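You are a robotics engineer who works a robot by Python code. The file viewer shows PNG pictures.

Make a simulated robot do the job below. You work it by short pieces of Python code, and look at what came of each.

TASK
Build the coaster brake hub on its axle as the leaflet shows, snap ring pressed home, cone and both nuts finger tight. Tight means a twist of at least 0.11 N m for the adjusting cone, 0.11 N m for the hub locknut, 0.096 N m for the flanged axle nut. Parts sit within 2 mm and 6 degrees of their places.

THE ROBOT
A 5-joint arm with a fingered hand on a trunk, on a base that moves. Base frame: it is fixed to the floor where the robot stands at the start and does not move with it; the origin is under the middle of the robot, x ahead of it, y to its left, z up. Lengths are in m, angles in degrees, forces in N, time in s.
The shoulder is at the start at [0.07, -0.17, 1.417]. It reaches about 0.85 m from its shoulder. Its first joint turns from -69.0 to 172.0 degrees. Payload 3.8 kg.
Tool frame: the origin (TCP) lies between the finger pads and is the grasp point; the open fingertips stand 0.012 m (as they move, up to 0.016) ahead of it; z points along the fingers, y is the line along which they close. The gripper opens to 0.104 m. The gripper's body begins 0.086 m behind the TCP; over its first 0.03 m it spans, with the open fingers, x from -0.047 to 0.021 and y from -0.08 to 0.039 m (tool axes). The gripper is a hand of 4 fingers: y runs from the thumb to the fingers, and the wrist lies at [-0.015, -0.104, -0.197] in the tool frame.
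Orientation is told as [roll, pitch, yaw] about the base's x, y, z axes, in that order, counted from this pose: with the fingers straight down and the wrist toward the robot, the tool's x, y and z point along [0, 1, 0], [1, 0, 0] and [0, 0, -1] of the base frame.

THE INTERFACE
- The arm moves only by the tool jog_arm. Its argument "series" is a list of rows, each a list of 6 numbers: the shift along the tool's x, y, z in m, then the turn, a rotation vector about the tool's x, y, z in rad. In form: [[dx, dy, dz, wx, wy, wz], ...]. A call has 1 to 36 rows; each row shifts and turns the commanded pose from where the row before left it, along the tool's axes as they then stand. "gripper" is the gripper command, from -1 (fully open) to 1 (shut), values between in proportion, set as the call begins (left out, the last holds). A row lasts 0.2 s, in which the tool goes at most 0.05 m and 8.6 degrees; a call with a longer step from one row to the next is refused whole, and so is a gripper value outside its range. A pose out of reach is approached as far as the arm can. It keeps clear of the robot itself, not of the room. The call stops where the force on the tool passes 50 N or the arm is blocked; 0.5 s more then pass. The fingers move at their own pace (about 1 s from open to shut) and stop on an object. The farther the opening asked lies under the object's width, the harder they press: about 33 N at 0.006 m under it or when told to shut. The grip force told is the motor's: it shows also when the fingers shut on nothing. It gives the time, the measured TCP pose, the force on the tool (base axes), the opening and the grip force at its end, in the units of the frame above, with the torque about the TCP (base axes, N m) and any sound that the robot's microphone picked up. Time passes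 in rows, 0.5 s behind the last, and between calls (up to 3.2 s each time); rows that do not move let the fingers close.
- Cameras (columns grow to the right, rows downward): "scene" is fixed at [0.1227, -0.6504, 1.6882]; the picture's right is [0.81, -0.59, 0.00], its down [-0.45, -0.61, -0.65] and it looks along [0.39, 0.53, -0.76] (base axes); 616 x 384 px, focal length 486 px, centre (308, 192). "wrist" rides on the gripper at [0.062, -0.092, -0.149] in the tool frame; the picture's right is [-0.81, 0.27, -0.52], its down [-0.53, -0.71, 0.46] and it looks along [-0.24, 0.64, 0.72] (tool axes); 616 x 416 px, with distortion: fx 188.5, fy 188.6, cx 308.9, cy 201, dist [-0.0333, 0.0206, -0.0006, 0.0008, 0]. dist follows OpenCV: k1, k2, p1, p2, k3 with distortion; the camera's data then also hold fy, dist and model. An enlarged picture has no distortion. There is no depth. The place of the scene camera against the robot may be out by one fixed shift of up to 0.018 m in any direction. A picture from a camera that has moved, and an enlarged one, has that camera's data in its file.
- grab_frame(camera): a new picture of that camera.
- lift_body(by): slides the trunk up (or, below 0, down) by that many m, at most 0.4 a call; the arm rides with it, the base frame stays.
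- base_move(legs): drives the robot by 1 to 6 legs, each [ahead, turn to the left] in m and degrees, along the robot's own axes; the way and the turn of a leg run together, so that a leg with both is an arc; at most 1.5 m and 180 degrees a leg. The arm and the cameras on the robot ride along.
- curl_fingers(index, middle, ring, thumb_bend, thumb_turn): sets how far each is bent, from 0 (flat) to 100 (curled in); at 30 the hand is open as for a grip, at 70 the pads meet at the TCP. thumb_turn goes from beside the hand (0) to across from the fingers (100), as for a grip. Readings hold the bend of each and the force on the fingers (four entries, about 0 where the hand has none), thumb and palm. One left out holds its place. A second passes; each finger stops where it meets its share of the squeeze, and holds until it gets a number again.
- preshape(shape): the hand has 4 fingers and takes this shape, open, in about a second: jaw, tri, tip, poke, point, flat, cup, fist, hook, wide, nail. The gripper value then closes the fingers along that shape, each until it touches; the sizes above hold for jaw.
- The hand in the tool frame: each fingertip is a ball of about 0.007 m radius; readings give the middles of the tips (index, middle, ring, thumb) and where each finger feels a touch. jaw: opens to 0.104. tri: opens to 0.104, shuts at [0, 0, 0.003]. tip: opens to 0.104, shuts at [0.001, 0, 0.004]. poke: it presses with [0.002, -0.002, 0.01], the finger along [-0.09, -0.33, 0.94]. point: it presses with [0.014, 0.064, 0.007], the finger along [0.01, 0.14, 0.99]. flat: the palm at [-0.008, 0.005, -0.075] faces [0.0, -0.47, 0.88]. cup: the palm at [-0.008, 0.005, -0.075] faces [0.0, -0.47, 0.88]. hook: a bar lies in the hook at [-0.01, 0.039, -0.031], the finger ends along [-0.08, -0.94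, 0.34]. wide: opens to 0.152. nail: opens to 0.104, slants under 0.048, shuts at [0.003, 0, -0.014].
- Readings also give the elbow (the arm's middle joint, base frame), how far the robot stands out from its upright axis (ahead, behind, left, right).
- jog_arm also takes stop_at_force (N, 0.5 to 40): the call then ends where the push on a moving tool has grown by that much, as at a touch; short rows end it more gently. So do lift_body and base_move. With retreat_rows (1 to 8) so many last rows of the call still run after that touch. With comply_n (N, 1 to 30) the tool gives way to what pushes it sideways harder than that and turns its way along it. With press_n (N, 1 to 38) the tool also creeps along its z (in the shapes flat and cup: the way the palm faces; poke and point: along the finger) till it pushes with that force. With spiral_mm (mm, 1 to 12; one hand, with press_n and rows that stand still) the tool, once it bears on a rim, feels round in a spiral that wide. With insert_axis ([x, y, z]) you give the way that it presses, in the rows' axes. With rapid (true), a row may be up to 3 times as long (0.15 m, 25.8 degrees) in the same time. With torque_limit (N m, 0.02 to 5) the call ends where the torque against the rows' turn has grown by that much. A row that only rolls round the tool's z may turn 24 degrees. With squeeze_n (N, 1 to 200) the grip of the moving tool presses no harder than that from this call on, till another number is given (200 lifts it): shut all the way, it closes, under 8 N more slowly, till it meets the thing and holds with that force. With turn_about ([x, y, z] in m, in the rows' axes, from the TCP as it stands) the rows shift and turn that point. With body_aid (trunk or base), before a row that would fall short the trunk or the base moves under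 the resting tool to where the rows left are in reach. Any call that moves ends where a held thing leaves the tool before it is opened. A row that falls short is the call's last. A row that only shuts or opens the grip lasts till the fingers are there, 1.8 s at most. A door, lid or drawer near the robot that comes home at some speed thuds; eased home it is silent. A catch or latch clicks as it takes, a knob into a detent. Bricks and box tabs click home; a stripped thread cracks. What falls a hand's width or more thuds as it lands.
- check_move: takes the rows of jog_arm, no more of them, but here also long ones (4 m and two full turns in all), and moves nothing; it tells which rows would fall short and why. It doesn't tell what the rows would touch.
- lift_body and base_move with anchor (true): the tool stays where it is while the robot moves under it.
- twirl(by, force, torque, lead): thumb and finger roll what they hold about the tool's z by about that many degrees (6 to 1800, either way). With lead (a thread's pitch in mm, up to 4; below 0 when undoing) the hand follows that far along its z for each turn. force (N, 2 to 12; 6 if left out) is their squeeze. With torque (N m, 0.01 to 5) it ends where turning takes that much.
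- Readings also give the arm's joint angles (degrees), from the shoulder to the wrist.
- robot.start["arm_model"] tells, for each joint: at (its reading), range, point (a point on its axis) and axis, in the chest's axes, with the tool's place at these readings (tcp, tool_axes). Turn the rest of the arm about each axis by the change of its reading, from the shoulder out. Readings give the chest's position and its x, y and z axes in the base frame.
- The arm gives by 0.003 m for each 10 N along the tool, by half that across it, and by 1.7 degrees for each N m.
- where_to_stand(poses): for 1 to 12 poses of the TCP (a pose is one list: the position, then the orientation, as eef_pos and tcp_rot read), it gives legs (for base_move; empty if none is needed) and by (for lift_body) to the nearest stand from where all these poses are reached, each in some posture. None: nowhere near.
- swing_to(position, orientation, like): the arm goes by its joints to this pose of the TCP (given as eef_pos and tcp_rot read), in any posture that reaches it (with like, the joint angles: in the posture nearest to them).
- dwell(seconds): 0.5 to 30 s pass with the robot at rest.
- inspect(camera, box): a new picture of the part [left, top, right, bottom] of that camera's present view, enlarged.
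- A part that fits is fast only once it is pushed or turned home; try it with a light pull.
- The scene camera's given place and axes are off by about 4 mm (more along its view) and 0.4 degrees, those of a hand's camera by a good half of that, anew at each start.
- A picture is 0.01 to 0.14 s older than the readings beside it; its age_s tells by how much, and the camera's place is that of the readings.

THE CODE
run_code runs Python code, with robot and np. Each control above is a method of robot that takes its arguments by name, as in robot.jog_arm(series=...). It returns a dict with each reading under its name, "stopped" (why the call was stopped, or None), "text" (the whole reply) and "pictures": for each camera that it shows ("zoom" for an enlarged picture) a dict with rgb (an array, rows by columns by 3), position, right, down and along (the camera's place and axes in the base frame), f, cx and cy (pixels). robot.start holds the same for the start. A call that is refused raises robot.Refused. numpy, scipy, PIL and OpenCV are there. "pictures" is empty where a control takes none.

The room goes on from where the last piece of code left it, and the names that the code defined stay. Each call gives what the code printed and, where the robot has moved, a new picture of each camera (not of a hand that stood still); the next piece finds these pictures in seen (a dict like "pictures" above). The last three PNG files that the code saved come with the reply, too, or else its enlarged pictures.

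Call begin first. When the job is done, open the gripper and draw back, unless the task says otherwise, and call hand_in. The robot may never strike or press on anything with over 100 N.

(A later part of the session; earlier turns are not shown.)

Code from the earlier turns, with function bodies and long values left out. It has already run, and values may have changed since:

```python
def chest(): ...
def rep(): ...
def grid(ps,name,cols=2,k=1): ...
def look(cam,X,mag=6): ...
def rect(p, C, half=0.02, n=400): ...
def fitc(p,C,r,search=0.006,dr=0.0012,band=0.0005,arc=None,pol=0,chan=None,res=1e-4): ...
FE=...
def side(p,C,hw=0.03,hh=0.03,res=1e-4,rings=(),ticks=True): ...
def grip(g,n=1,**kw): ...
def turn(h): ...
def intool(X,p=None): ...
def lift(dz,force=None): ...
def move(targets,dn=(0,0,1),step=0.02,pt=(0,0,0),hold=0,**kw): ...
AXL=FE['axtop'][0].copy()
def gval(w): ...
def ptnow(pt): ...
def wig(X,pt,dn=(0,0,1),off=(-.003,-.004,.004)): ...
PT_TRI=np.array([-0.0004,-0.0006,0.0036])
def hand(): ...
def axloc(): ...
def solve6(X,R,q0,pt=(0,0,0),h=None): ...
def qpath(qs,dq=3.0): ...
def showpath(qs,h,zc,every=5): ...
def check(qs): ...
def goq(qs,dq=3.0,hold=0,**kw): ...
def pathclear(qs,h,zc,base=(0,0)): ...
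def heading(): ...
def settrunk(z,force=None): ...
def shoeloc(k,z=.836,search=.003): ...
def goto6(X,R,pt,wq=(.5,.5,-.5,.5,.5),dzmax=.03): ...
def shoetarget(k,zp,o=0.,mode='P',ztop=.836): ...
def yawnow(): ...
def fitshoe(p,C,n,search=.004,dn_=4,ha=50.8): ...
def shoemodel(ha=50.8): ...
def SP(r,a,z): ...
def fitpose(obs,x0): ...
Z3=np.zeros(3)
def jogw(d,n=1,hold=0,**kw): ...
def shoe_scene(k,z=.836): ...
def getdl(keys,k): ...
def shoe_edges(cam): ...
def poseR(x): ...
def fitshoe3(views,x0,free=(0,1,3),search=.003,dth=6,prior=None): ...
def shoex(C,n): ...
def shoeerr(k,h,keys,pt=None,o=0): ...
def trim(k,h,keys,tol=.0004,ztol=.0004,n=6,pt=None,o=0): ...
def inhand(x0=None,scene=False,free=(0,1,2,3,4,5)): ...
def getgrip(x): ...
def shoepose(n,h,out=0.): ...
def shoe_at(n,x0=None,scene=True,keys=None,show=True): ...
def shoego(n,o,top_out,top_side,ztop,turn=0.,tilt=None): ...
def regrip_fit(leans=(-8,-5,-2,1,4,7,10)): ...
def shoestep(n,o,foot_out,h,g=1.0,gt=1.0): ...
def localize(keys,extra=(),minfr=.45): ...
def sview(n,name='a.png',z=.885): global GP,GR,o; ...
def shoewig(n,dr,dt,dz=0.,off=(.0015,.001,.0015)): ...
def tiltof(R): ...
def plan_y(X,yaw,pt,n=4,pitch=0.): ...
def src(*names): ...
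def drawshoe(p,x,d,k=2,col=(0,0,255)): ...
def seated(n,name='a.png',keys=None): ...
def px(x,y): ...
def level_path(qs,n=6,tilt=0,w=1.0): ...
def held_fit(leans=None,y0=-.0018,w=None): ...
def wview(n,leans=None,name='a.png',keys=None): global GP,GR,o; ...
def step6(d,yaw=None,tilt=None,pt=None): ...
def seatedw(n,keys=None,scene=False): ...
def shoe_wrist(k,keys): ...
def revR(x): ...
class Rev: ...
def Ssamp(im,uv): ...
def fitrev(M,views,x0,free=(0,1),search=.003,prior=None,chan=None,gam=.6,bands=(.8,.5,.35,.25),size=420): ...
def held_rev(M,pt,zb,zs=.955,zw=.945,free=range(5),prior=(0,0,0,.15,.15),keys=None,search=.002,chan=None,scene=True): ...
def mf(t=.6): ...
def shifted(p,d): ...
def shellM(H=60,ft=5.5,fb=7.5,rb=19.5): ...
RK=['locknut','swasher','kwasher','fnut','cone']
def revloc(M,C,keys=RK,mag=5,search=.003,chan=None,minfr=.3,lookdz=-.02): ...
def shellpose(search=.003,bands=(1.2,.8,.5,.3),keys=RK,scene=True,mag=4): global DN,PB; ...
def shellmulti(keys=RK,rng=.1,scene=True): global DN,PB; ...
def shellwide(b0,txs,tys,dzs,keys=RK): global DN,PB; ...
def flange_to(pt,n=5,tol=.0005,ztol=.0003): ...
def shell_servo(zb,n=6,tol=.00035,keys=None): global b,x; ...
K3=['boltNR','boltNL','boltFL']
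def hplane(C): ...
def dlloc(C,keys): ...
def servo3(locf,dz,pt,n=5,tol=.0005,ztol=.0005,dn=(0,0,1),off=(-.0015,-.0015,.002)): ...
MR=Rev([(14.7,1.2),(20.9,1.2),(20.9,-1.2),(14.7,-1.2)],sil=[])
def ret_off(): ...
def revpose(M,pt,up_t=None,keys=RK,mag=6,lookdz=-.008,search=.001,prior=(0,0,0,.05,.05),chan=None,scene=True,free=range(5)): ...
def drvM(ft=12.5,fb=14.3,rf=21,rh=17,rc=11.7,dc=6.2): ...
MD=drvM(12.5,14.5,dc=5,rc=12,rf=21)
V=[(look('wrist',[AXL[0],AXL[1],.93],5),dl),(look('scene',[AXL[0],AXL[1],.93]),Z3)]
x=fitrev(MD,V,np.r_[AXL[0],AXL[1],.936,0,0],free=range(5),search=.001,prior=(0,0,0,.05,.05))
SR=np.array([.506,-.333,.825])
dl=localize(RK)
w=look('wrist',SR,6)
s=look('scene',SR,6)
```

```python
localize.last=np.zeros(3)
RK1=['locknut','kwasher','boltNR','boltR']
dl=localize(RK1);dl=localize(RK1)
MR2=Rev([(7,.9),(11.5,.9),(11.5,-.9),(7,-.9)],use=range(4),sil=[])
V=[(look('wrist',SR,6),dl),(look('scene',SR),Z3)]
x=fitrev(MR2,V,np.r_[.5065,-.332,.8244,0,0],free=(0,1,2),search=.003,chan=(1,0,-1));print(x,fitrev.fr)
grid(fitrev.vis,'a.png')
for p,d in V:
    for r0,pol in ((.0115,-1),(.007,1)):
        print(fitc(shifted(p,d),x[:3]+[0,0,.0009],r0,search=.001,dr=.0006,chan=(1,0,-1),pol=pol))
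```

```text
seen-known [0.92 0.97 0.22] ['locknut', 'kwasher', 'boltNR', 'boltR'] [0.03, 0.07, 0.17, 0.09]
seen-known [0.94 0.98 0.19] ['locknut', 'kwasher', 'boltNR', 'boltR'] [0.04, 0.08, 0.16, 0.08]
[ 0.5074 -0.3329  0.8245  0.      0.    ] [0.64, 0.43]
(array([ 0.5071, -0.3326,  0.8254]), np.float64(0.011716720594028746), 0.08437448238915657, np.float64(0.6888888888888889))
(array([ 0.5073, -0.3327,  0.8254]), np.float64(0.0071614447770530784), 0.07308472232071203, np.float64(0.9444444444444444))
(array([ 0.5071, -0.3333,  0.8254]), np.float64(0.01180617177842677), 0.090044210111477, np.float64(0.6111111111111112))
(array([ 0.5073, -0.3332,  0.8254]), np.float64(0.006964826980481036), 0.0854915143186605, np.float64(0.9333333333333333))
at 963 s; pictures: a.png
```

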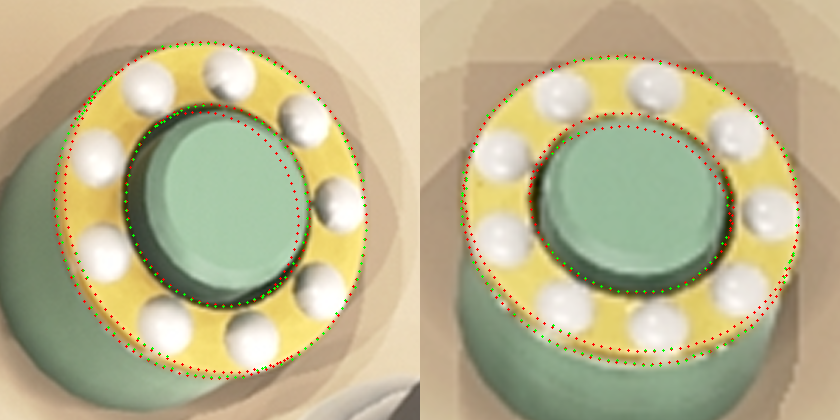

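```python
print(PT_TRI)
SR=np.array([.5073,-.3329,.8244])
grip(gval(.034),2)
wig(SR+dl+[0,0,.018],PT_TRI)
e=servo3(dlloc(SR,RK1),.018,PT_TRI,n=3);rep();hand()
grid([look('wrist',SR+[0,0,.008],4),look('scene',SR+[0,0,.008],6)],'a.png')
```

```text
[-0.0004 -0.0006  0.0036]
seen-known [1.   0.8  0.64] ['locknut', 'kwasher', 'boltNR', 'boltR'] [0.02, 0.08, 0.09, 0.06]
   err [-1.07 -0.29 -0.4 ]
seen-known [ 0.47  0.06 -0.02] ['locknut', 'kwasher', 'boltR'] [0.02, 0.03, 0.01]
   err [-0.53 -0.02 -0.66]
seen-known [1.01 0.85 0.5 ] ['locknut', 'kwasher', 'boltNR', 'boltR'] [0.01, 0.06, 0.11, 0.11]
   err [-1.05 -0.21  0.25]
seen-known [ 0.52  0.85 -0.07] ['locknut', 'kwasher', 'boltNR', 'boltR'] [0.03, 0.05, 0.1, 0.05]
   err [-0.26 -0.68  0.42]
t 968.0 tcp [ 0.5088 -0.3312  0.8455] [  0.   -0.1 -17.9] eef [ 0.5087 -0.3303  0.8467] q [ 17.1  -0.3  74.  -54.   -0.4] F [0.2, 0.1, -0.2] open 0.0344 grip 0.0 
tri open 0.0344 bend [57.0, 57.0, 95.0, 57.0, 100.0] tips [[0.0083, 0.024, 0.0049], [-0.0086, 0.0237, 0.004], [-0.0247, -0.0072, -0.0555], [-0.0002, -0.0254, 0.0031]] ff [0.0, 0.0, 0.1, 0.1, 0.0, 0.1] grip 0.0 touch None
at 968 s; pictures: scene, wrist, a.png
```

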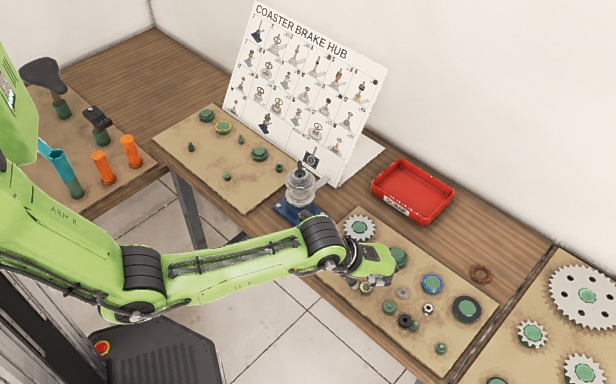

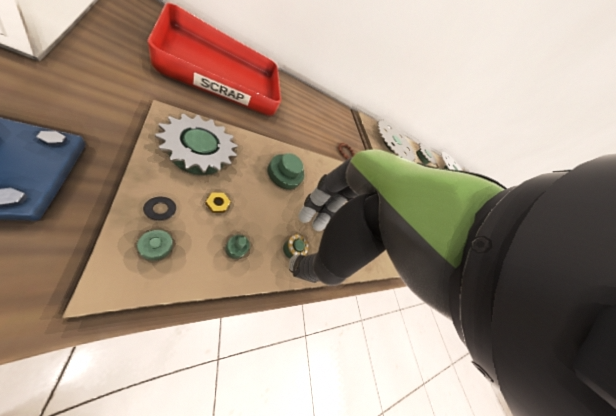

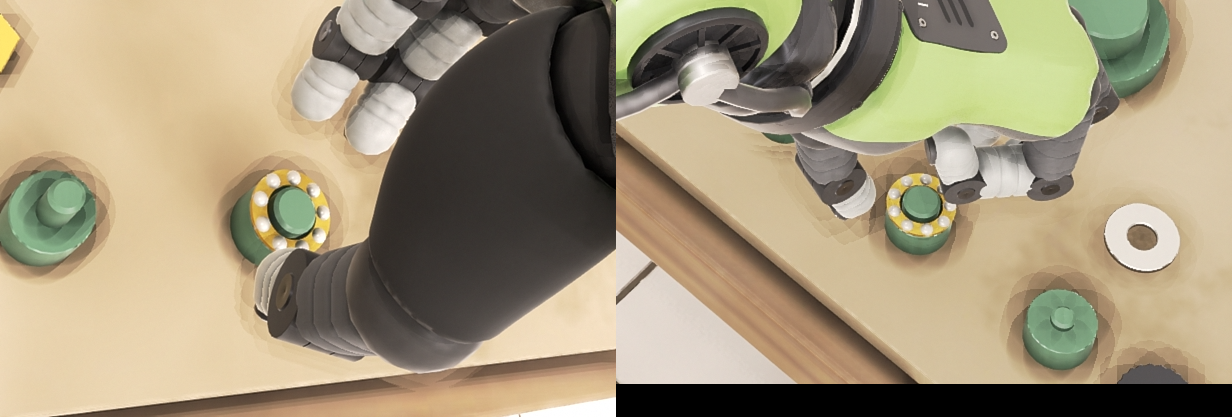

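```python
r=lift(-.0176,3);print(r['stopped']);dl=localize(RK1);print('err',((SR+dl-ptnow(PT_TRI))*1e3).round(2));rep()
r=grip(1,3,squeeze_n=6);rep();hand()
a=[look('wrist',SR,6),look('scene',SR,6)]
r=lift(.02,4);rep();hand()
grid(a+[look('wrist',SR+[0,0,.02],6),look('scene',SR+[0,0,.02],6)],'a.png')
```

```text
None
seen-known [-0.    0.63 -0.31] ['locknut', 'kwasher', 'boltR'] [0.08, 0.06, 0.06]
err [-0.36 -0.14 -0.61]
t 969.7 tcp [ 0.5083 -0.3319  0.8283] [ -0.1  -0.2 -18. ] eef [ 0.5099 -0.3317  0.828 ] q [ 17.1  -0.2  74.6 -54.5  -0.4] F [-0.8, 0.2, 0.4] open 0.0344 grip 0.1 
t 971.4 tcp [ 0.5084 -0.3307  0.8278] [  0.   -0.1 -17.9] eef [ 0.51   -0.3316  0.8279] q [ 17.1  -0.3  74.5 -54.5  -0.4] F [0.13, -0.12, 0.18] open 0.0158 grip 5.0 
tri open 0.0158 bend [65.0, 64.0, 99.0, 63.0, 100.0] tips [[0.0085, 0.0132, 0.0032], [-0.0082, 0.015, 0.005], [-0.0245, -0.0076, -0.0614], [-0.0003, -0.0188, 0.0035]] ff [1.7, 3.1, 0.0, 0.0, 3.4, 0.1] grip 5.0 touch [[0.006, 0.008, 0.0037], [-0.0065, 0.0095, 0.0047], None, [-0.0011, -0.0112, 0.0041]]
t 972.8 tcp [ 0.5099 -0.3308  0.8364] [  0.   -0.2 -17.9] eef [ 0.5094 -0.3312  0.8374] q [ 17.1  -0.3  74.8 -54.7  -0.4] F [0.2, -0.3, 0.5] open 0.005 grip 2.1 the held thing left the tool; the commanded pose is now the measured one
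tri open 0.005 bend [69.0, 69.0, 95.0, 67.0, 100.0] tips [[0.0087, 0.0074, 0.0038], [-0.0097, 0.0092, 0.0043], [-0.0245, -0.007, -0.0552], [0.0004, -0.012, 0.0036]] ff [0.0, 0.3, 0.0, 0.1, 0.3, 0.1] grip 2.1 touch [None, [-0.0053, 0.0066, 0.0118], None, None]
at 973 s; pictures: scene, wrist, a.png
```

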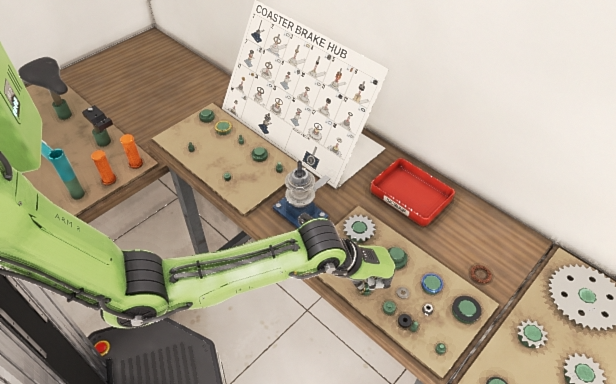

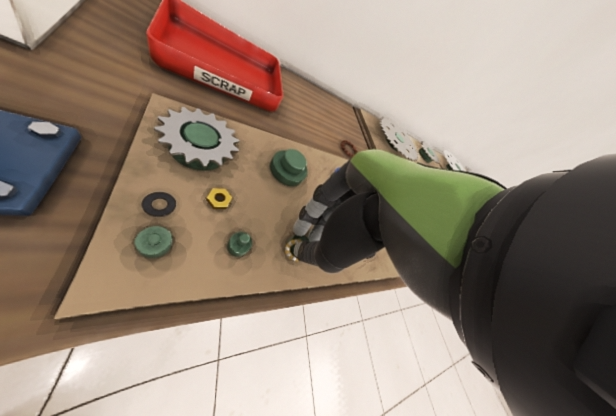

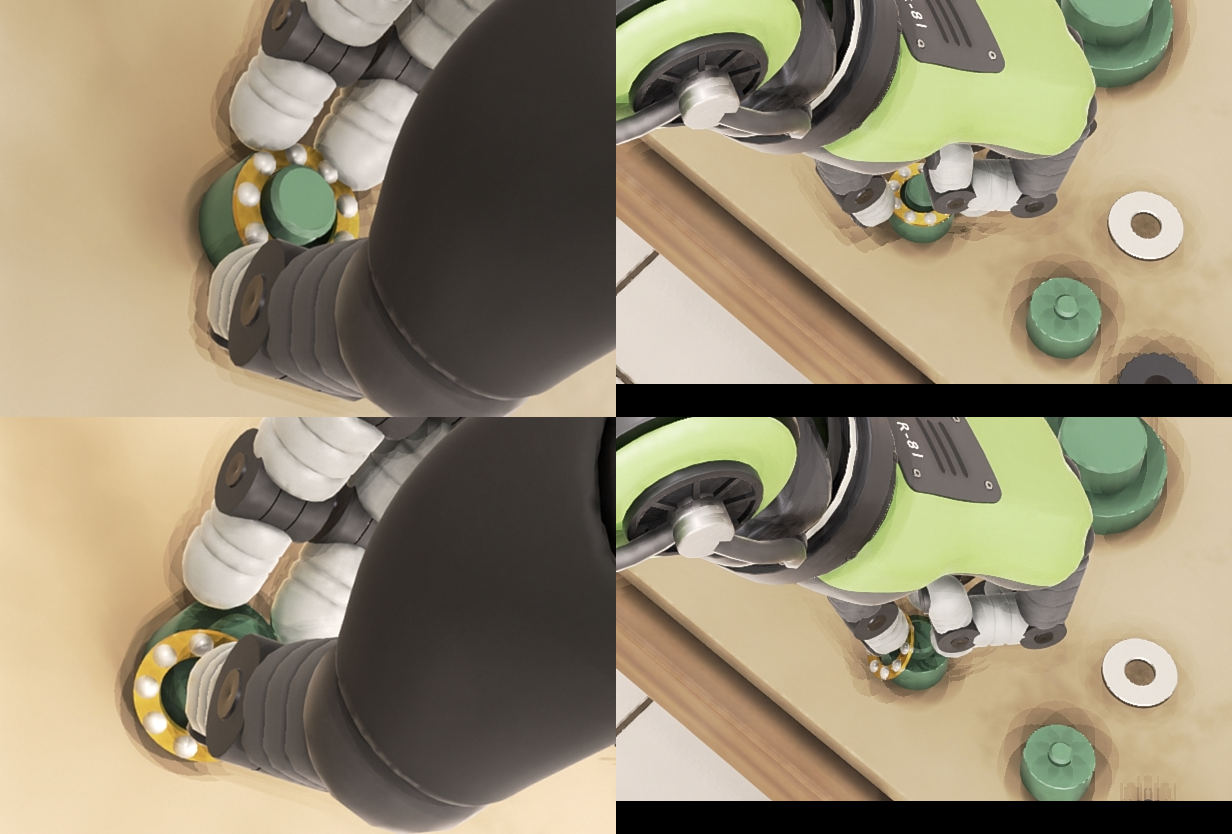

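```python
print(mf(.6));hand()
grid([look('wrist',SR+[-.01,0,0],6),look('scene',SR+[-.01,0,0],6)],'a.png')
w=look('wrist',SR+[-.01,0,0],10);s=look('scene',SR+[-.01,0,0],12);grid([w,s],'b.png')
```

```text
[ 0.08 -0.05  0.09]
tri open 0.0007 bend [70.0, 70.0, 95.0, 69.0, 100.0] tips [[0.0084, 0.0034, 0.004], [-0.0092, 0.0077, 0.0032], [-0.0259, -0.0069, -0.0557], [0.0001, -0.0069, 0.0037]] ff [0.7, 0.1, 0.0, 0.1, 0.4, 0.0] grip 4.8 touch [[0.0057, 0.0003, 0.0072], None, None, [0.0005, -0.0011, 0.0065]]
at 973 s; pictures: scene, wrist, a.png, b.png
```

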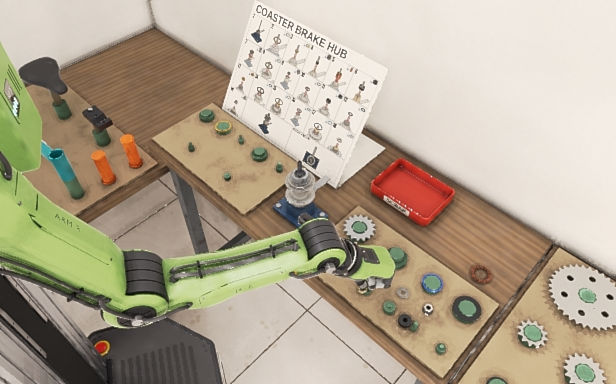

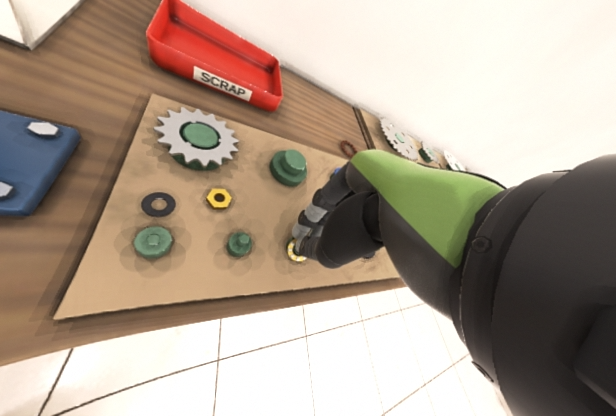

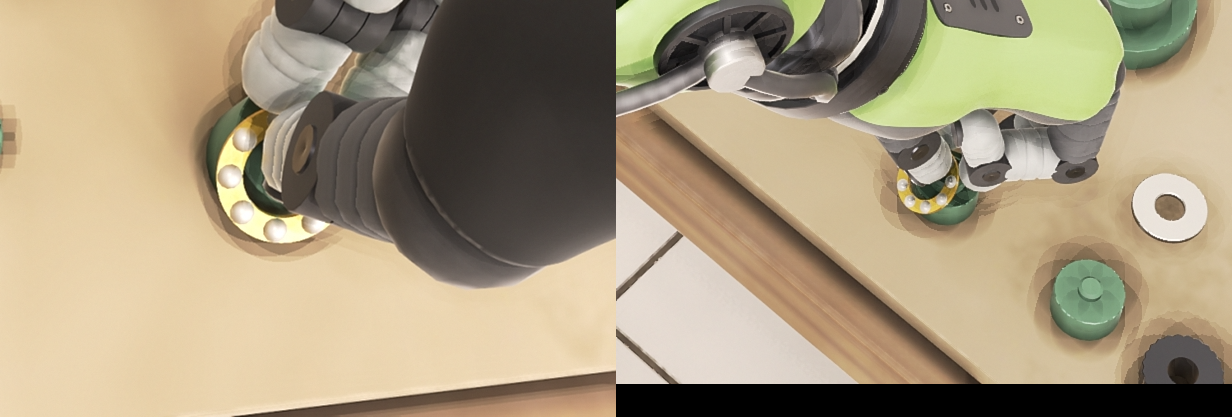

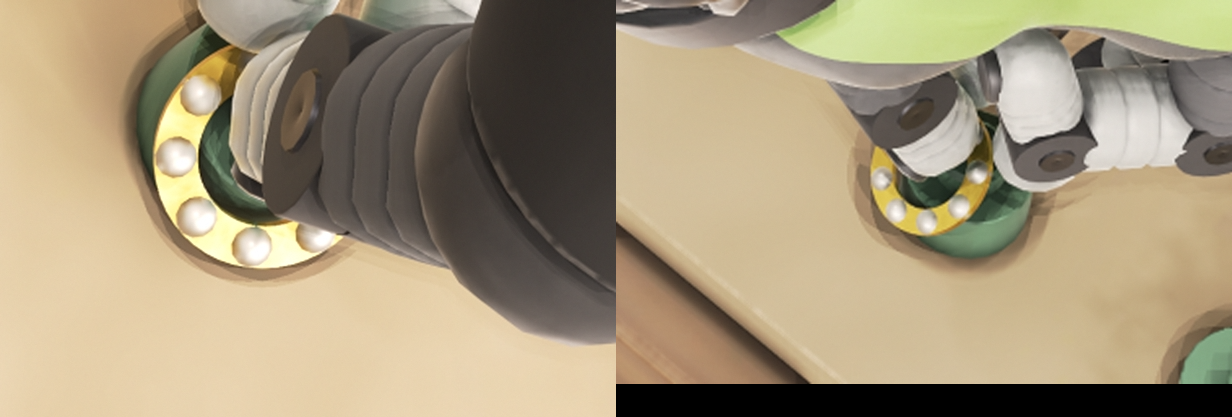

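```python
MR2=Rev([(7.1,.7),(11.5,.7),(11.5,-.7),(7.1,-.7)],use=range(4),sil=[])
dl=localize(RK1)
V=[(look('wrist',SR+[-.005,0,0],6),dl),(look('scene',SR+[-.005,0,0]),Z3)]
best=[]
for cx in (-.008,-.005):
  for ty in (-.2,-.5):
    for zz in (.826,.829):
      x=fitrev(MR2,V,np.r_[SR[0]+cx,SR[1],zz,0,ty],free=range(5),search=.003,chan=(1,0,-1),bands=(1.5,1.2,.8,.5,.3));best.append((sum(fitrev.fr),x,fitrev.vis,fitrev.fr))
best.sort(key=lambda b:-b[0])
for b in best: print(b[3],b[1][:3].round(4),np.degrees(b[1][3:]).round(1))
grid(best[0][2],'a.png');x=best[0][1];print(intool(x[:3]+dl))
```

```text
seen-known [ 1.13  1.57 -0.77] ['locknut', 'kwasher', 'boltR'] [0.04, 0.04, 0.03]
[0.32, 0.29] [ 0.5013 -0.3301  0.8246] [-15.2 -31.9]
[0.32, 0.29] [ 0.5013 -0.3301  0.8246] [-15.2 -31.8]
[0.32, 0.29] [ 0.5013 -0.3301  0.8246] [-15.2 -31.9]
[0.32, 0.29] [ 0.5014 -0.3301  0.8246] [-15.7 -31.8]
[0.15, 0.28] [ 0.4986 -0.3324  0.8309] [-13.9 -34.3]
[0.14, 0.29] [ 0.4987 -0.3324  0.8309] [-14.8 -33.9]
[0.14, 0.21] [ 0.4994 -0.3314  0.8295] [  2.1 -42.8]
[0.13, 0.21] [ 0.4975 -0.3313  0.8299] [ 9.1 -1.2]
[-0.0002 -0.0077  0.0129]
at 973 s; pictures: a.png
```

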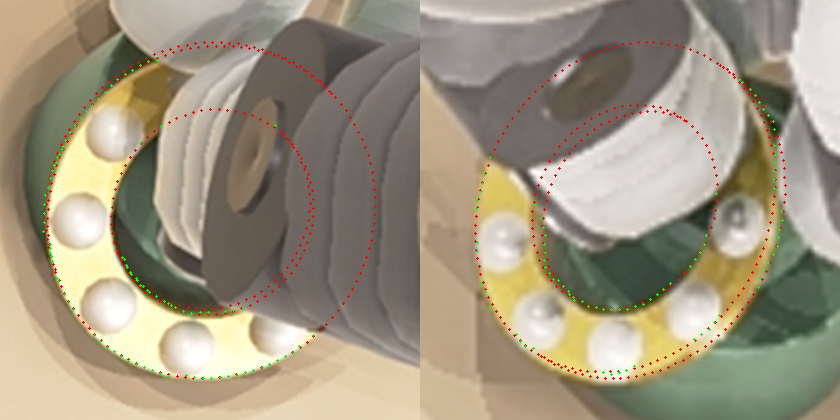

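```python
X=ptnow(PT_TRI);move([X+[.003,-.0015,.002],X+[.0062,-.003,.002]],pt=PT_TRI,hold=1);rep();hand()
dl=localize(RK1)
V=[(look('wrist',SR,6),dl),(look('scene',SR),Z3)]
x=fitrev(MR2,V,x+[.005,-.002,.001,0.1,.2],free=range(5),search=.003,chan=(1,0,-1),bands=(1.5,1.2,.8,.5,.3));print(fitrev.fr,x[:3].round(4),np.degrees(x[3:]).round(1))
grid([V[0][0],V[1][0]]+fitrev.vis,'a.png')
```

```text
t 974.5 tcp [ 0.516  -0.3351  0.839 ] [ -0.1  -0.2 -18.1] eef [ 0.5147 -0.3357  0.839 ] q [ 18.4  -0.1  73.4 -54.6  -0.3] F [0.3, -1.2, 0.2] open 0.0 grip 0.3 
tri open 0.0 bend [69.0, 71.0, 97.0, 71.0, 100.0] tips [[0.0089, 0.006, 0.0055], [-0.0094, 0.0055, 0.0039], [-0.0245, -0.007, -0.0581], [0.0005, -0.0081, 0.0023]] ff [0.1, 0.0, 0.0, 0.0, 0.2, 0.0] grip 0.3 touch None
seen-known [ 1.44  0.75 -0.81] ['locknut', 'kwasher', 'boltR'] [0.1, 0.02, 0.09]
[0.55, 0.18] [ 0.5049 -0.332   0.8262] [-15.1 -15.8]
at 975 s; pictures: scene, wrist, a.png
```

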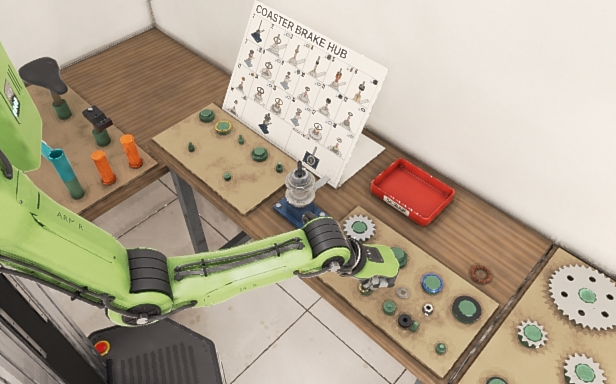

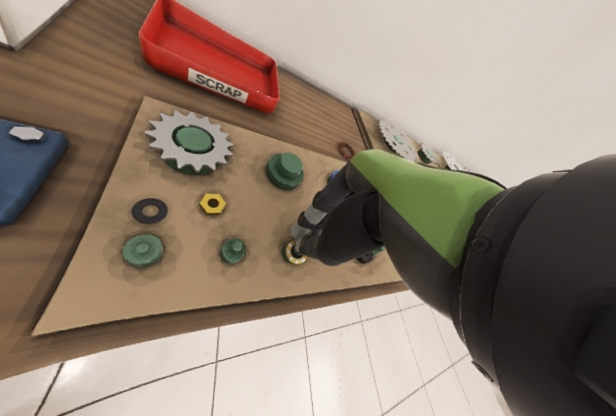

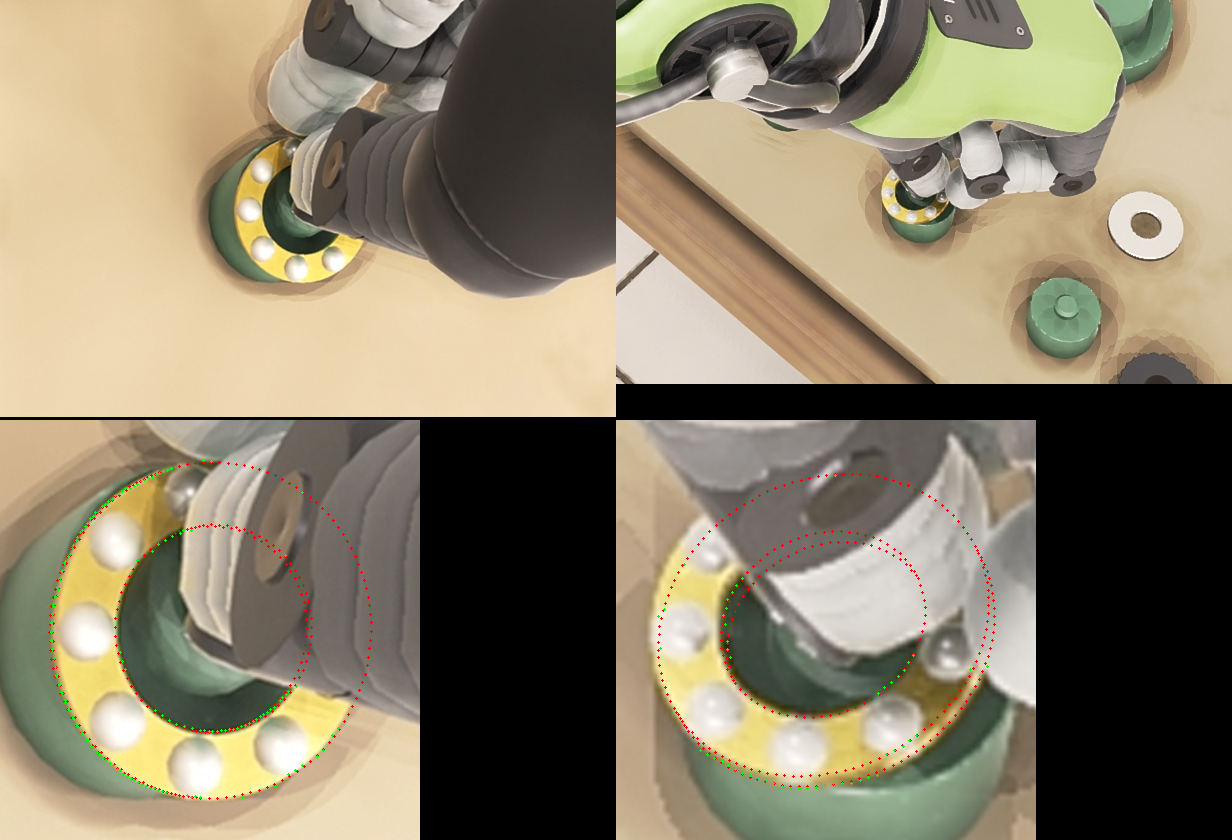

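```python
r=lift(.02,3);grip(gval(.04),2);rep()
dl=localize(RK1)
V=[(look('wrist',SR,6),dl),(look('scene',SR),Z3)]
x=fitrev(MR2,V,x+[0,0,.0005,0,0],free=range(5),search=.002,chan=(1,0,-1),bands=(1.5,1.2,.8,.5,.3));print(fitrev.fr,x[:3].round(4),np.degrees(x[3:]).round(1))
grid([V[0][0],V[1][0]]+fitrev.vis,'a.png')
```

```text
t 978.0 tcp [ 0.5147 -0.3366  0.8593] [ -0.1  -0.1 -18.1] eef [ 0.5138 -0.3353  0.8602] q [ 18.4  -0.1  73.4 -54.7  -0.3] F [0.06, -0.15, 0.0] open 0.0391 grip 0.1 
seen-known [ 0.13 -0.16 -0.18] ['locknut', 'kwasher', 'boltR'] [0.01, 0.04, 0.03]
[0.67, 0.33] [ 0.5047 -0.3306  0.8265] [-12.2 -22. ]
at 978 s; pictures: scene, wrist, a.png
```

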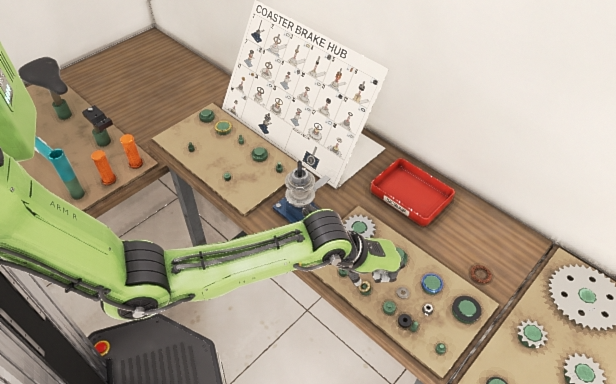

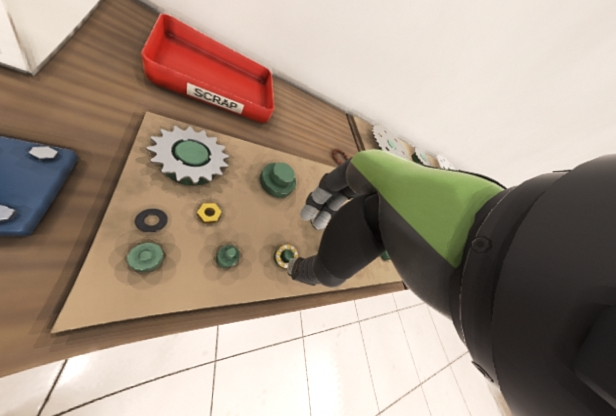

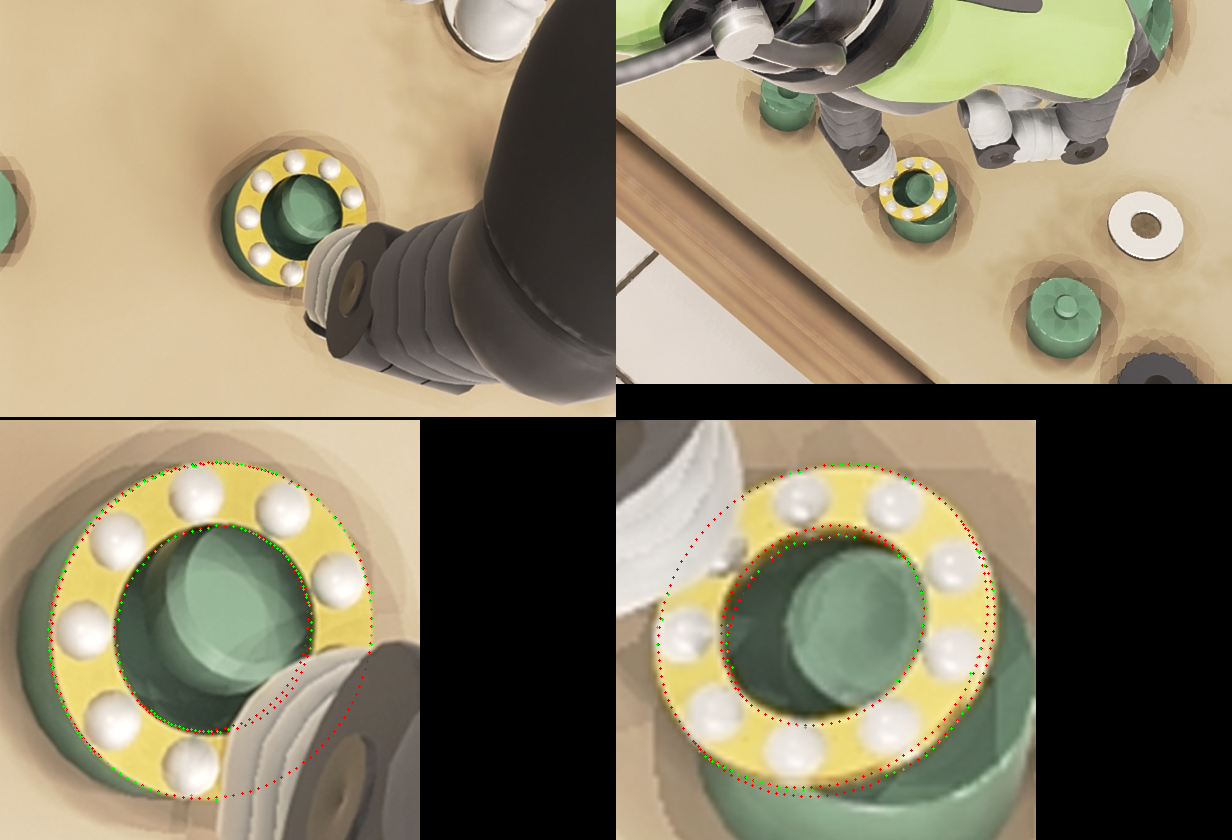

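```python
C=SR+np.array([.309,.951,0])*.0025;C[2]=.8222
e=servo3(dlloc(C,RK1),.02,PT_TRI,n=3)
r=lift(-.02+e[2],3);print(r['stopped']);dl=localize(RK1);print('err',((C+dl-ptnow(PT_TRI))*1e3).round(2))
ims=[]
for w_ in (.030,.026,.0225):
    grip(gval(w_),2,squeeze_n=3);hand()
    V=[(look('wrist',SR,6),dl),(look('scene',SR),Z3)]
    x=fitrev(MR2,V,x,free=range(5),search=.002,chan=(1,0,-1),bands=(1.5,1.2,.8,.5,.3));print(fitrev.fr,x[:3].round(4),np.degrees(x[3:]).round(1));ims+=fitrev.vis
grid(ims,'a.png')
```

```text
seen-known [ 0.1  -0.18 -0.11] ['locknut', 'kwasher', 'boltR'] [0.02, 0.03, 0.01]
   err [ -5.86   6.07 -13.65]
seen-known [ 0.22  0.35 -0.22] ['locknut', 'kwasher', 'boltNR', 'boltR'] [0.06, 0.1, 0.17, 0.05]
   err [ 0.52 -1.46  0.94]
seen-known [ 0.3  -0.08 -0.25] ['locknut', 'kwasher', 'boltNR', 'boltR'] [0.04, 0.04, 0.14, 0.12]
   err [-0.1   0.69 -1.33]
seen-known [ 0.68 -0.13  0.3 ] ['locknut', 'kwasher', 'boltNR', 'boltR'] [0.06, 0.05, 0.14, 0.06]
   err [-0.   -0.46  0.71]
None
seen-known [ 0.94  0.81 -0.45] ['locknut', 'kwasher', 'boltR'] [0.01, 0.02, 0.02]
err [-0.25  0.16 -0.37]
tri open 0.0304 bend [59.0, 59.0, 95.0, 59.0, 100.0] tips [[0.008, 0.0223, 0.0046], [-0.0089, 0.0207, 0.0028], [-0.0254, -0.0076, -0.0561], [0.0, -0.0213, 0.0029]] ff [0.0, 0.0, 0.0, 0.1, 0.0, 0.0] grip 0.1 touch None
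[0.57, 0.26] [ 0.5058 -0.3311  0.8259] [-17.4 -14.5]
tri open 0.0268 bend [60.0, 60.0, 95.0, 59.0, 100.0] tips [[0.009, 0.0193, 0.0043], [-0.0089, 0.0199, 0.0046], [-0.025, -0.0072, -0.0555], [-0.0003, -0.0199, 0.0031]] ff [0.1, 0.0, 0.0, 0.0, 0.1, 0.1] grip 0.0 touch None
[0.54, 0.23] [ 0.5072 -0.3321  0.8242] [-0.1  0. ]
tri open 0.0231 bend [62.0, 62.0, 97.0, 61.0, 100.0] tips [[0.0091, 0.0179, 0.0044], [-0.0091, 0.0165, 0.0044], [-0.0262, -0.0061, -0.0594], [0.0003, -0.0171, 0.0019]] ff [0.0, 1.3, 0.0, 0.0, 1.3, 0.0] grip 1.6 touch [None, [-0.0059, 0.0126, 0.004], None, [-0.0019, -0.0104, 0.0021]]
[0.45, 0.18] [ 0.5087 -0.3328  0.824 ] [ 0.3 -1.3]
at 985 s; pictures: scene, wrist, a.png
```

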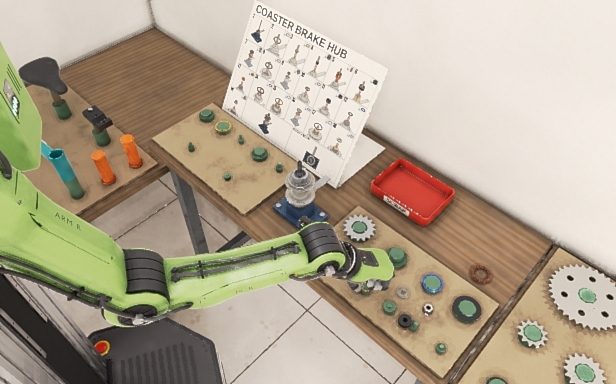

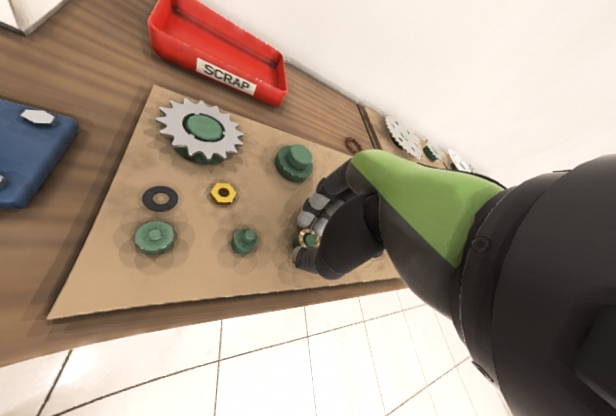

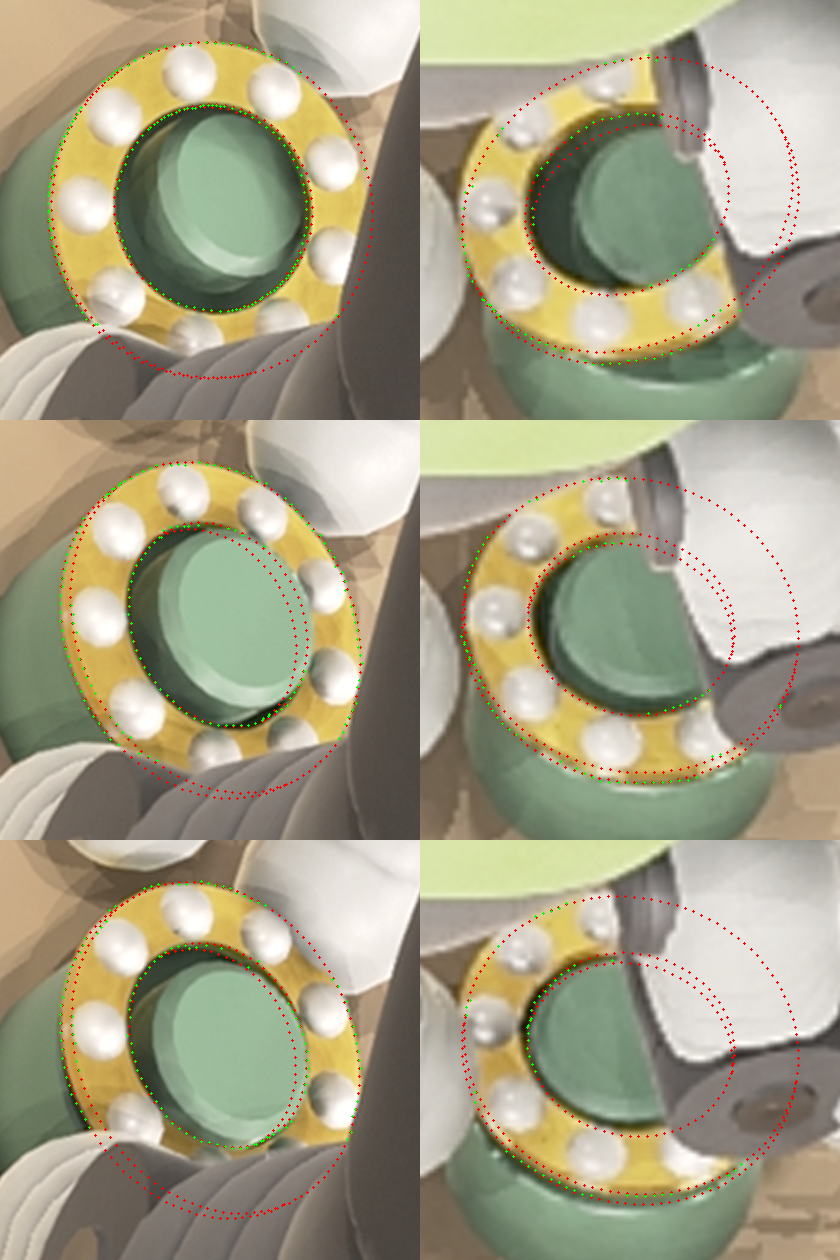

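```python
grip(gval(.033),2)
SR=np.array([.5075,-.3329,.8242]);PT3=np.array([-.0003,.0002,.0032])
e=servo3(dlloc(SR,RK1),0,PT3,n=6,tol=.0005,ztol=.0003,off=(-.0015,-.001,.002))
hand()
r=grip(1,3,squeeze_n=3);hand()
def ringpose(pt,keys,M=MR2,ut=None):
    return revpose(M,pt,ut,keys=keys,lookdz=0,chan=(1,0,-1),search=.001)
x,pt_,ut=ringpose(PT3,RK1)
r=lift(.002);hand();x,pt_,ut=ringpose(pt_,RK1,ut=ut)
for i in range(2):
    mf(1.5);hand();x,pt_,ut=ringpose(pt_,RK1,ut=ut)
grid(fitrev.vis,'a.png')
```

```text
seen-known [ 1.17  0.79 -0.65] ['locknut', 'kwasher', 'boltR'] [0.01, 0.01, 0.02]
   err [-1.69 -1.96  0.99]
seen-known [1.79 1.1  0.02] ['locknut', 'kwasher', 'boltR'] [0.07, 0.05, 0.05]
   err [ 0.06 -0.87 -0.26]
seen-known [ 1.56  0.52 -0.3 ] ['locknut', 'kwasher', 'boltR'] [0.04, 0.05, 0.02]
   err [-0.14  0.75  0.07]
seen-known [1.84 0.92 0.05] ['locknut', 'kwasher', 'boltR'] [0.04, 0.05, 0.02]
   err [ 0.68 -0.34  0.32]
seen-known [1.89 0.74 0.2 ] ['locknut', 'kwasher', 'boltR'] [0.04, 0.05, 0.01]
   err [-0.81  0.03  0.4 ]
seen-known [1.95 0.78 0.2 ] ['locknut', 'kwasher', 'boltR'] [0.04, 0.05, 0.01]
   err [ 0.31  0.14 -0.06]
tri open 0.0331 bend [58.0, 57.0, 95.0, 57.0, 100.0] tips [[0.0091, 0.0226, 0.0038], [-0.0092, 0.0234, 0.0045], [-0.0247, -0.0075, -0.0552], [0.0007, -0.0236, 0.0029]] ff [0.0, 0.1, 0.0, 0.0, 0.0, 0.1] grip 0.0 touch None
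tri open 0.0178 bend [64.0, 63.0, 98.0, 62.0, 100.0] tips [[0.0097, 0.0137, 0.0043], [-0.0103, 0.0139, 0.0039], [-0.0242, -0.0068, -0.0596], [-0.0004, -0.0182, 0.003]] ff [1.1, 2.8, 0.1, 0.0, 2.2, 0.1] grip 3.2 touch [[0.005, 0.0088, 0.0036], [-0.0061, 0.0114, 0.0052], None, [-0.0015, -0.0108, 0.0028]]
seen-known [ 1.43  0.8  -0.25] ['locknut', 'kwasher', 'boltR'] [0.04, 0.05, 0.02]
   fit [0.38, 0.26] at [ 0.5067 -0.3328  0.8246] tilt [-2.8 -4.2] in tool [-0.4 -0.9  3.3] up [ 1.1 -5. ]
tri open 0.017 bend [64.0, 63.0, 99.0, 62.0, 100.0] tips [[0.0097, 0.0137, 0.0043], [-0.0088, 0.0146, 0.0046], [-0.0251, -0.0058, -0.0605], [-0.0004, -0.0182, 0.003]] ff [1.1, 2.3, 0.1, 0.1, 2.4, 0.0] grip 3.0 touch [[0.0063, 0.0087, 0.004], [-0.0066, 0.0104, 0.0052], None, [-0.0016, -0.0113, 0.0033]]
seen-known [ 1.43  0.92 -0.2 ] ['locknut', 'kwasher', 'boltR'] [0.06, 0.04, 0.03]
   fit [0.39, 0.21] at [ 0.5069 -0.3328  0.8247] tilt [ 0.8 -3.5] in tool [-0.1 -1.   4.1] up [-2.1 -3.2]
tri open 0.017 bend [64.0, 64.0, 99.0, 62.0, 100.0] tips [[0.0097, 0.0137, 0.0043], [-0.0088, 0.0146, 0.0046], [-0.0251, -0.0058, -0.0605], [-0.0004, -0.0182, 0.003]] ff [1.0, 2.3, 0.0, 0.1, 2.4, 0.1] grip 3.2 touch [[0.0061, 0.009, 0.0031], [-0.0059, 0.0101, 0.0054], None, [-0.0009, -0.0123, 0.0041]]
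seen-known [ 0.94  1.07 -0.6 ] ['locknut', 'kwasher', 'boltR'] [0.05, 0.06, 0.04]
   fit [0.4, 0.2] at [ 0.5068 -0.3328  0.8249] tilt [ 0.8 -2.3] in tool [-0.1 -1.1  4.2] up [-1.8 -2.2]
tri open 0.017 bend [64.0, 64.0, 99.0, 62.0, 100.0] tips [[0.0097, 0.0137, 0.0043], [-0.0088, 0.0146, 0.0046], [-0.0251, -0.0058, -0.0605], [-0.0004, -0.0182, 0.003]] ff [1.0, 2.2, 0.1, 0.1, 2.3, 0.0] grip 3.0 touch [[0.0062, 0.009, 0.0038], [-0.0062, 0.0105, 0.0044], None, [-0.0008, -0.0116, 0.0039]]
seen-known [ 0.96  1.06 -0.62] ['locknut', 'kwasher', 'boltR'] [0.05, 0.06, 0.02]
   fit [0.45, 0.19] at [ 0.5068 -0.3328  0.8247] tilt [ 0.7 -0.2] in tool [-0.2 -1.1  4.4] up [-1.1 -0.2]
at 995 s; pictures: scene, wrist, a.png
```

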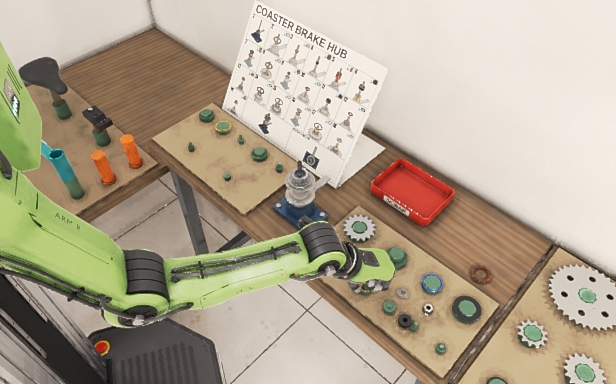

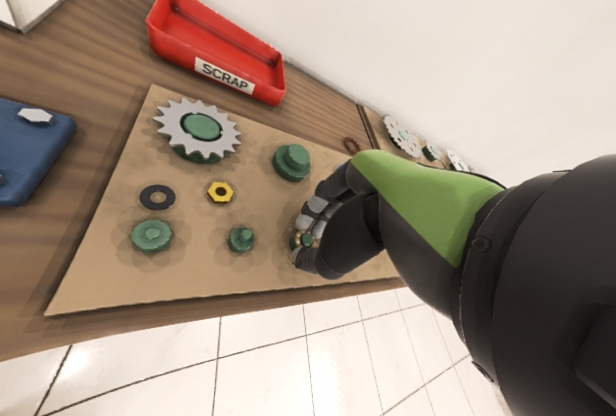

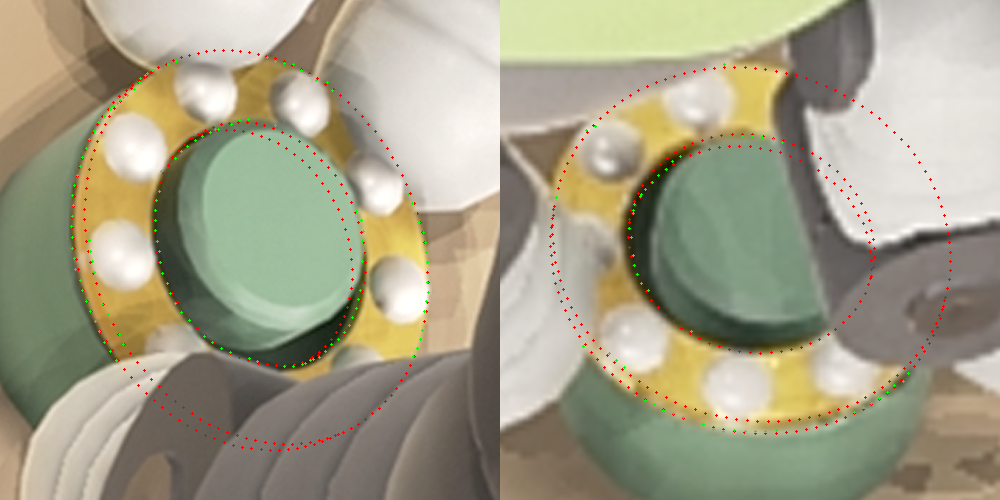

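```python
for i in range(4):
    r=lift(.0025);hand();x,pt_,ut=ringpose(pt_,RK1,ut=ut);print(chest()[0][2],r['stopped'])
    if r['stopped'] or pt_[2]>.0055: break
grid(fitrev.vis,'a.png')
```

```text
tri open 0.017 bend [65.0, 64.0, 99.0, 62.0, 100.0] tips [[0.0097, 0.0137, 0.0043], [-0.0092, 0.0145, 0.0043], [-0.0251, -0.0058, -0.0605], [-0.0004, -0.0182, 0.003]] ff [0.9, 2.1, 0.0, 0.0, 2.6, 0.0] grip 2.7 touch [[0.0047, 0.0093, 0.0048], [-0.0061, 0.0101, 0.0038], None, [-0.001, -0.0115, 0.0038]]
seen-known [-0.1   0.72  0.37] ['locknut', 'kwasher', 'boltR'] [0.03, 0.05, 0.04]
   fit [0.46, 0.22] at [ 0.5065 -0.3331  0.8272] tilt [1.2 0.1] in tool [-0.4 -1.3  4.9] up [-1.4  0.2]
1.3764 None
tri open 0.017 bend [65.0, 64.0, 99.0, 62.0, 100.0] tips [[0.0097, 0.0137, 0.0043], [-0.0092, 0.0145, 0.0043], [-0.0251, -0.0058, -0.0605], [-0.0004, -0.0182, 0.003]] ff [0.8, 2.1, 0.0, 0.1, 2.5, 0.1] grip 3.2 touch [[0.0049, 0.0089, 0.0037], [-0.0066, 0.0099, 0.0044], None, [-0.0004, -0.0121, 0.0035]]
seen-known [ 0.73  2.28 -0.59] ['locknut', 'kwasher', 'boltR'] [0.05, 0.01, 0.03]
   fit [0.43, 0.2] at [ 0.5051 -0.3326  0.8292] tilt [ 0.3 -0.6] in tool [-0.4 -1.5  4.6] up [-0.7 -0.7]
1.3785 None
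tri open 0.017 bend [65.0, 64.0, 99.0, 62.0, 100.0] tips [[0.0097, 0.0137, 0.0043], [-0.0092, 0.0145, 0.0043], [-0.0251, -0.0058, -0.0605], [-0.0004, -0.0182, 0.003]] ff [0.7, 2.0, 0.0, 0.0, 2.6, 0.0] grip 3.1 touch [[0.0051, 0.0094, 0.0041], [-0.0066, 0.0103, 0.0041], None, [-0.0008, -0.0118, 0.0042]]
seen-known [ 1.23  1.83 -0.24] ['locknut', 'kwasher', 'boltR'] [0.03, 0.02, 0.02]
   fit [0.44, 0.2] at [ 0.5058 -0.3326  0.8325] tilt [ 0.4 -0.3] in tool [-0.3 -1.5  4.5] up [-0.7 -0.3]
1.3783 None
tri open 0.017 bend [65.0, 64.0, 99.0, 62.0, 100.0] tips [[0.0097, 0.0137, 0.0043], [-0.0092, 0.0145, 0.0043], [-0.0251, -0.0058, -0.0605], [-0.0004, -0.0182, 0.003]] ff [0.9, 2.1, 0.1, 0.1, 2.6, 0.1] grip 2.6 touch [[0.0059, 0.0092, 0.0038], [-0.0056, 0.0105, 0.0044], None, [-0.0011, -0.0122, 0.0044]]
seen-known [0.03 0.52 0.14] ['locknut', 'kwasher', 'boltR'] [0.06, 0.02, 0.04]
   fit [0.43, 0.24] at [ 0.5061 -0.3324  0.8351] tilt [ 1.  -3.8] in tool [-0.3 -1.5  4.4] up [-2.4 -3.4]
1.3821 None
at 998 s; pictures: scene, wrist, a.png
```

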